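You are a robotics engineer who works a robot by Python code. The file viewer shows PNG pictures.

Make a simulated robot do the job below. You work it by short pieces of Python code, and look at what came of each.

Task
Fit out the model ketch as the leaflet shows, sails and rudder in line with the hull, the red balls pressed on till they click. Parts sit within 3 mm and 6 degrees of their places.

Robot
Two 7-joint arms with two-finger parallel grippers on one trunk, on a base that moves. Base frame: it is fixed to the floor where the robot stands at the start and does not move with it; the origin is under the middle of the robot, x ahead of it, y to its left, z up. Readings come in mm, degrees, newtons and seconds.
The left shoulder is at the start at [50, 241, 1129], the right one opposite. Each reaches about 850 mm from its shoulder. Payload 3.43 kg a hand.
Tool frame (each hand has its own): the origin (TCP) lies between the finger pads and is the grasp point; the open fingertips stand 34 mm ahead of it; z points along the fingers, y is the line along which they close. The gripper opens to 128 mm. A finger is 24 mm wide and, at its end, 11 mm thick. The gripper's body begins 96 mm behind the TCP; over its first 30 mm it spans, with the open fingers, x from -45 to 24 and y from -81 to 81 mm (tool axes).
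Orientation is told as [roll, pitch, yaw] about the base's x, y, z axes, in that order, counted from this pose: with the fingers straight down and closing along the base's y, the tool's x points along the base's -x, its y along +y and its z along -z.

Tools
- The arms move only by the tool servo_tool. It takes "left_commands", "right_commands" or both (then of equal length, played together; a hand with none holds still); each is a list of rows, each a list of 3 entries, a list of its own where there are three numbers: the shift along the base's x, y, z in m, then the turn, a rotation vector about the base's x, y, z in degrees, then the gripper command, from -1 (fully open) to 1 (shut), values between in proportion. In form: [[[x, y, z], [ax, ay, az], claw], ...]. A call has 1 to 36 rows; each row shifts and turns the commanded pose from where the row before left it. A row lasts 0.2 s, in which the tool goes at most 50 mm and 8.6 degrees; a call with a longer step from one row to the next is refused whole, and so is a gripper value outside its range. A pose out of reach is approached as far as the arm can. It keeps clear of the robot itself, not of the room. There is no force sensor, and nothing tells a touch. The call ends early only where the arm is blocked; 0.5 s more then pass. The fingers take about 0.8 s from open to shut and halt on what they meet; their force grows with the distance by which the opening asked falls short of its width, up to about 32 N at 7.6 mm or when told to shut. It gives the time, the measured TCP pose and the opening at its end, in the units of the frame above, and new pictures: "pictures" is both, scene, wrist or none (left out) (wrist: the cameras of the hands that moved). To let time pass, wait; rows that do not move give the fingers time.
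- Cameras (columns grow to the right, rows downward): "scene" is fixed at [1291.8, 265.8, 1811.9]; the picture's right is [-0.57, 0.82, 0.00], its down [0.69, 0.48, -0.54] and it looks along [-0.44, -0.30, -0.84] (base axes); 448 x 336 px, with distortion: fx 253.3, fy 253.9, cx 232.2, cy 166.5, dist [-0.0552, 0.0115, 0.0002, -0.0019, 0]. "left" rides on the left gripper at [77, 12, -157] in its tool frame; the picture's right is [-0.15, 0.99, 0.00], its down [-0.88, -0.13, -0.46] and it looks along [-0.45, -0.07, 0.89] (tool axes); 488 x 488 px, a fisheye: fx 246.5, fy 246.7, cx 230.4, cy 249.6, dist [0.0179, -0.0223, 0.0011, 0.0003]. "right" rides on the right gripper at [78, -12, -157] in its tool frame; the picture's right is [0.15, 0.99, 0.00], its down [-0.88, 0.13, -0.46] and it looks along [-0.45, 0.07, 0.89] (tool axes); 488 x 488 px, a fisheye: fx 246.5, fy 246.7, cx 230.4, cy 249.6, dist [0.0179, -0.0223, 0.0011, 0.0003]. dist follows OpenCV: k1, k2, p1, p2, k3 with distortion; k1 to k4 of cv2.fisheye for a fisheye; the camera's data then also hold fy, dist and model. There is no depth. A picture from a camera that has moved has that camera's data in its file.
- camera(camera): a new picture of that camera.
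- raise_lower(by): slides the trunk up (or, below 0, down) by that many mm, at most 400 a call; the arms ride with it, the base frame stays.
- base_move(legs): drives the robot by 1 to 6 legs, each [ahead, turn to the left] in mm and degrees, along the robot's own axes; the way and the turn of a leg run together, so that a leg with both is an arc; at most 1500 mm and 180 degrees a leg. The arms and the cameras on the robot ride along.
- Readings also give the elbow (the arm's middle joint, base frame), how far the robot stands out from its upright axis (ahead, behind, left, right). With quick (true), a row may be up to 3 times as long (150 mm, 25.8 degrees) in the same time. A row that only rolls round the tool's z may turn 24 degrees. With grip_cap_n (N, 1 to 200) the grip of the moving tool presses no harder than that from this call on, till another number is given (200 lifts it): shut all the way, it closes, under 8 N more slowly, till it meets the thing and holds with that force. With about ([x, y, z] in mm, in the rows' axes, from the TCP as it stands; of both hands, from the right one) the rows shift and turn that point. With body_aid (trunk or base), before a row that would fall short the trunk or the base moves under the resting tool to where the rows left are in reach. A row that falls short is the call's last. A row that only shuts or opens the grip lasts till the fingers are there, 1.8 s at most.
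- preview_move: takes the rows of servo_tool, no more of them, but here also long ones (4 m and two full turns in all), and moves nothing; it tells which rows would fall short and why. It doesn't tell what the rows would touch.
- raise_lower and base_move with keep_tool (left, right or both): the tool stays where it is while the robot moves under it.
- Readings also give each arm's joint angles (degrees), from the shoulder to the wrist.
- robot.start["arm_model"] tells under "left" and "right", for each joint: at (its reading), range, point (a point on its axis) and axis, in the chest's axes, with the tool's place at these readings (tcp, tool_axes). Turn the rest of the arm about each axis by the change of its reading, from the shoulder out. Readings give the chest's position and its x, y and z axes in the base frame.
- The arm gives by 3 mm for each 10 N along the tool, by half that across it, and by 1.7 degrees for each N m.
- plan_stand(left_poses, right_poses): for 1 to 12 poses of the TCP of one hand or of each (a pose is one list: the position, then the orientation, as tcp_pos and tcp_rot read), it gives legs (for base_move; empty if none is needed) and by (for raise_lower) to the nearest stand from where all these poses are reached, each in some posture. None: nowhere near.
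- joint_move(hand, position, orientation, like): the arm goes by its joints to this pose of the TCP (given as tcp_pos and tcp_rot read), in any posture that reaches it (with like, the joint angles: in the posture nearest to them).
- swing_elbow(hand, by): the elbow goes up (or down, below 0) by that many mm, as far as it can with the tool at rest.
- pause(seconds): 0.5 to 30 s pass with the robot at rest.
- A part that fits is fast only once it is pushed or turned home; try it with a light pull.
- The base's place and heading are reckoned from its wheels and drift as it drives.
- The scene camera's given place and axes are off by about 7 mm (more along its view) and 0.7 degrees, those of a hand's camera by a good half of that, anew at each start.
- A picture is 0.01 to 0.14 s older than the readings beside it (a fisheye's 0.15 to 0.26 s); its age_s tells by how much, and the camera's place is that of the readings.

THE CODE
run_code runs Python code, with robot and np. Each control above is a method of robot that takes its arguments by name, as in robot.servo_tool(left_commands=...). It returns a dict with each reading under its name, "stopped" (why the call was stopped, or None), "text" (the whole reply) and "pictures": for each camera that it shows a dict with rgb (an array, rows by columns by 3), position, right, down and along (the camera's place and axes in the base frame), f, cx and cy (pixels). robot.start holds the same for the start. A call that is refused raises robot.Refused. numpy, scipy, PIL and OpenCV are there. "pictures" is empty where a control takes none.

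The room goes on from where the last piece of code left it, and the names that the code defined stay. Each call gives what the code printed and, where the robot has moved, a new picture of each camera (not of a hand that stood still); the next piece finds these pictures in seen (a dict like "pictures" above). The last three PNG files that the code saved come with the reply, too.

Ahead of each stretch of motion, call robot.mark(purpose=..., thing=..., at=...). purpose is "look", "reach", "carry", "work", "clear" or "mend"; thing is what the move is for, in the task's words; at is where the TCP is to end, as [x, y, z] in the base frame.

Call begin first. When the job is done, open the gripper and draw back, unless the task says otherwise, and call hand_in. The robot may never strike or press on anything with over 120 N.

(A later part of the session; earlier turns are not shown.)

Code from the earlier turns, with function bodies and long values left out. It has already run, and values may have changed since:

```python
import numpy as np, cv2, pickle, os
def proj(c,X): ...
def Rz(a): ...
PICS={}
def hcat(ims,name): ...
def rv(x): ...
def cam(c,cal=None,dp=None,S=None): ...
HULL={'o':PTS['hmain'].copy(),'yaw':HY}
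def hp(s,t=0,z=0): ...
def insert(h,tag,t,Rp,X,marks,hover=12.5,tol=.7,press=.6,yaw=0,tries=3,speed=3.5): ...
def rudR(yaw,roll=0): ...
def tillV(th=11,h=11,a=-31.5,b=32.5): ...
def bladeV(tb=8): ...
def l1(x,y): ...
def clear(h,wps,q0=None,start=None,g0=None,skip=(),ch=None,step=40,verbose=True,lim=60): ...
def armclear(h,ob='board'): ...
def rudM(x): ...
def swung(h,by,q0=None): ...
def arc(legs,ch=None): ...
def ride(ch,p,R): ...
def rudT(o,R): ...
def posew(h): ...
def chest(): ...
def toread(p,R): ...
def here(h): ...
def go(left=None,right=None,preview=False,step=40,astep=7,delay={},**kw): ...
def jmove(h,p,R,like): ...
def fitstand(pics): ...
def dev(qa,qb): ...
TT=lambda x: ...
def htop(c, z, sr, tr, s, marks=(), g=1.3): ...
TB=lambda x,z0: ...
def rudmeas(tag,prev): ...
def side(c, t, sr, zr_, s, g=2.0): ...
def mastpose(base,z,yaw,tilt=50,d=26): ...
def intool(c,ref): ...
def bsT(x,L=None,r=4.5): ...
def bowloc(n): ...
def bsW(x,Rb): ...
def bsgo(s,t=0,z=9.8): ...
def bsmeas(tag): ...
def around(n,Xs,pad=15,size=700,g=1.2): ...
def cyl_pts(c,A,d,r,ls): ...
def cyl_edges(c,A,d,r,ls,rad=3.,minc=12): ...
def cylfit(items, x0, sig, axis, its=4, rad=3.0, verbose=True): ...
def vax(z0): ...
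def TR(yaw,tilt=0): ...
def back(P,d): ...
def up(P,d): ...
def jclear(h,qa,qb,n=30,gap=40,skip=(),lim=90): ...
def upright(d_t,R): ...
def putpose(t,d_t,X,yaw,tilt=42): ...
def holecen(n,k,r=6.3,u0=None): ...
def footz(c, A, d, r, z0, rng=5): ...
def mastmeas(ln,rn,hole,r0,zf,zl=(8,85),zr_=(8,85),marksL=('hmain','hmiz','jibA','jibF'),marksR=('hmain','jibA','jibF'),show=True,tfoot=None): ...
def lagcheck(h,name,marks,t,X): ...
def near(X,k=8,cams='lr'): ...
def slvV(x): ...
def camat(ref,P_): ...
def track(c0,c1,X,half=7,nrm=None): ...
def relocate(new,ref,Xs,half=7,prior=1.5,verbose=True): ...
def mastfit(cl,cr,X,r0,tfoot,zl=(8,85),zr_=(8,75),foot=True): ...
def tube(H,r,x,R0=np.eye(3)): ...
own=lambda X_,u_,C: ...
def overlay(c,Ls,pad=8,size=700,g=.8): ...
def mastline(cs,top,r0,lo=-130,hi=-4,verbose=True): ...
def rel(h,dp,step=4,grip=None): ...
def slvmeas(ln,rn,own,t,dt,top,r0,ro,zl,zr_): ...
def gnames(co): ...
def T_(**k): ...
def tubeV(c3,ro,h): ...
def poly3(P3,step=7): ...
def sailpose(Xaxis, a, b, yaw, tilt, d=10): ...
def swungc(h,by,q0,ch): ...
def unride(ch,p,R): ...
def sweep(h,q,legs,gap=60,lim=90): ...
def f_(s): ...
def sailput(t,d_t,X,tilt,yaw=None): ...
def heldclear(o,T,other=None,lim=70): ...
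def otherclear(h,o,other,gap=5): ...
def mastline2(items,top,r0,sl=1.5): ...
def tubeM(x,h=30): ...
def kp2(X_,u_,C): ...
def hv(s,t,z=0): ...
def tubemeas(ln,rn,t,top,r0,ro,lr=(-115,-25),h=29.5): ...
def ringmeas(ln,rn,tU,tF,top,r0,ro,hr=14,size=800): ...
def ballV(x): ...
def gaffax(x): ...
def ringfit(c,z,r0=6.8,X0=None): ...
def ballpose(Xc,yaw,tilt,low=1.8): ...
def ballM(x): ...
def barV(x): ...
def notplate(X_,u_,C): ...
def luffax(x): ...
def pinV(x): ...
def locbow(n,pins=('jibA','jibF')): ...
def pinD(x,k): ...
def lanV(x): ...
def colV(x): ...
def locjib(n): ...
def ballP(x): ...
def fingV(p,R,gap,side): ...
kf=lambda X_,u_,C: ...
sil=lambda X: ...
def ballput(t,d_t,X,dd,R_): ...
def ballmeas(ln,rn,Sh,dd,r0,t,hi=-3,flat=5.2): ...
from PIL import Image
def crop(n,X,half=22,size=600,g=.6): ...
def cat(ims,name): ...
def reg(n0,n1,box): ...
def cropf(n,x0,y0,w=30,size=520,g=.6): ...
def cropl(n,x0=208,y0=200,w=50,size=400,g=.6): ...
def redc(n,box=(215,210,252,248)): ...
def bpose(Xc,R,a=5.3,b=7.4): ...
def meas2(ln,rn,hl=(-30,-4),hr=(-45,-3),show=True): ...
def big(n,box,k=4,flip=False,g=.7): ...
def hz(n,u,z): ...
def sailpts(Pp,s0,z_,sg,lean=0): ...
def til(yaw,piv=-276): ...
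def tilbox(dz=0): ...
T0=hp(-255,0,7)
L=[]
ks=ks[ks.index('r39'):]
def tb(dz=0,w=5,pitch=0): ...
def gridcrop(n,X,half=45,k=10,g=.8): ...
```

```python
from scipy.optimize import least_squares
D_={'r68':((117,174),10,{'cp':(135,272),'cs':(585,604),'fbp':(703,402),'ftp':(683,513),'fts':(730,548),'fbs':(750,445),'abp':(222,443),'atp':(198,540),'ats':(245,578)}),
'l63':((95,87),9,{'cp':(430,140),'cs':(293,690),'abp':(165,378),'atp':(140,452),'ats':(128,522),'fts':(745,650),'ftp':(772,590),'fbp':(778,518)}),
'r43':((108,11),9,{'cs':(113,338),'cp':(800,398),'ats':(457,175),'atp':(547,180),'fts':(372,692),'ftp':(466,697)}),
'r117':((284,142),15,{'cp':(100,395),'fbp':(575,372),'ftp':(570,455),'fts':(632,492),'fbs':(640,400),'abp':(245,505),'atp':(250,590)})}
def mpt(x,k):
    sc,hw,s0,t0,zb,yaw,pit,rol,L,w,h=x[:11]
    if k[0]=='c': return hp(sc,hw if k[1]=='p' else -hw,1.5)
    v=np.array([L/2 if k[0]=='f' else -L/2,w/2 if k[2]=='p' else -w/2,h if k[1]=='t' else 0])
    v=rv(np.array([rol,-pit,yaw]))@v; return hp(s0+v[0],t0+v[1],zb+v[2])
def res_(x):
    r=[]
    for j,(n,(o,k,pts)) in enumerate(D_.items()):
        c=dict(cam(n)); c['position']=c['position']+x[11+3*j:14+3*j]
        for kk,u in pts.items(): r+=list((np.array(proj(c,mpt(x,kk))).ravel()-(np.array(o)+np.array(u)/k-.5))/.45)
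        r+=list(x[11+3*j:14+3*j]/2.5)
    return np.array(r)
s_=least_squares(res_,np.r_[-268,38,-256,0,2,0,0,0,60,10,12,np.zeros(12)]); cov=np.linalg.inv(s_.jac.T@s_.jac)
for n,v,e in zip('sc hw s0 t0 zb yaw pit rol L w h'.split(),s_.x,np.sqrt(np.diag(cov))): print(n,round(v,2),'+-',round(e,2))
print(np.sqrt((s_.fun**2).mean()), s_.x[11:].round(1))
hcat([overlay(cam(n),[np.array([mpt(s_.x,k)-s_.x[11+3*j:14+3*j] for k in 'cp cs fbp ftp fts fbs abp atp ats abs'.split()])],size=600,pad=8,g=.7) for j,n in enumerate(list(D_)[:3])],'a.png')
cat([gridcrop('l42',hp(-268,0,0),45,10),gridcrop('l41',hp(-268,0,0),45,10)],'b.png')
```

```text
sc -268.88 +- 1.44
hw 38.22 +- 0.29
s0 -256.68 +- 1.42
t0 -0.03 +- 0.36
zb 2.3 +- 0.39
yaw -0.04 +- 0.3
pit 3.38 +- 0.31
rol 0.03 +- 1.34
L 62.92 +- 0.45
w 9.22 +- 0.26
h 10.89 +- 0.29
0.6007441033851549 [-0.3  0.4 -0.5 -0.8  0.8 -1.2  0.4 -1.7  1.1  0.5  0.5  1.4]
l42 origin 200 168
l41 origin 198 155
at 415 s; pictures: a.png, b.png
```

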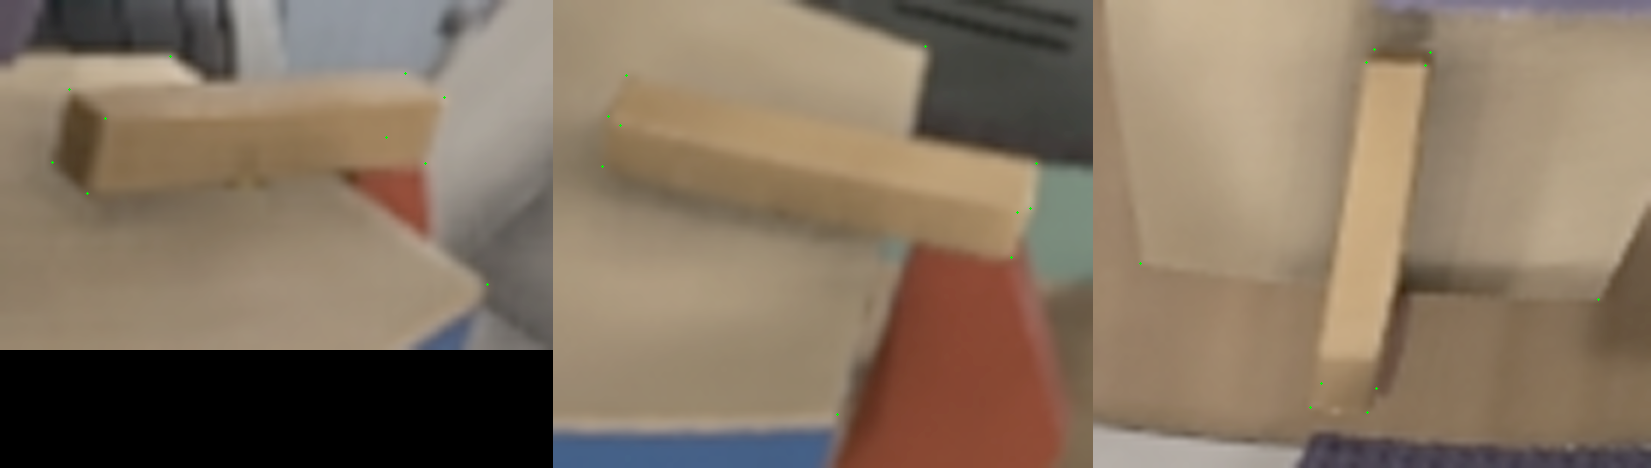

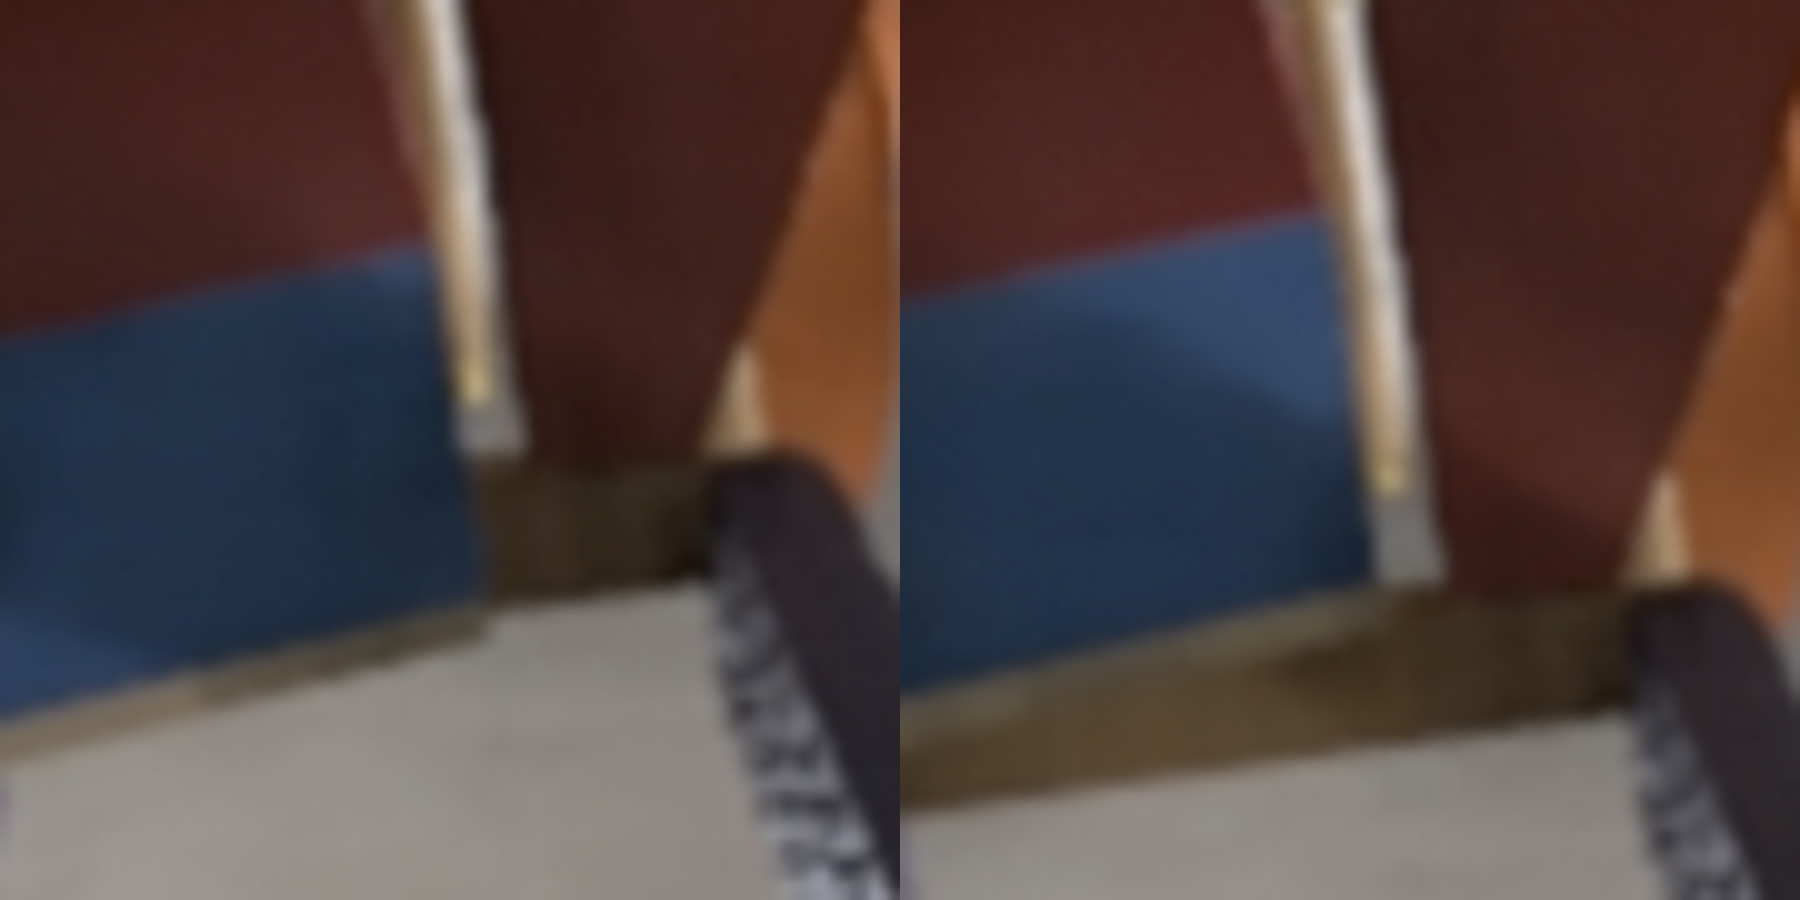

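Request:
hand_in()

```text
Handed in.
```

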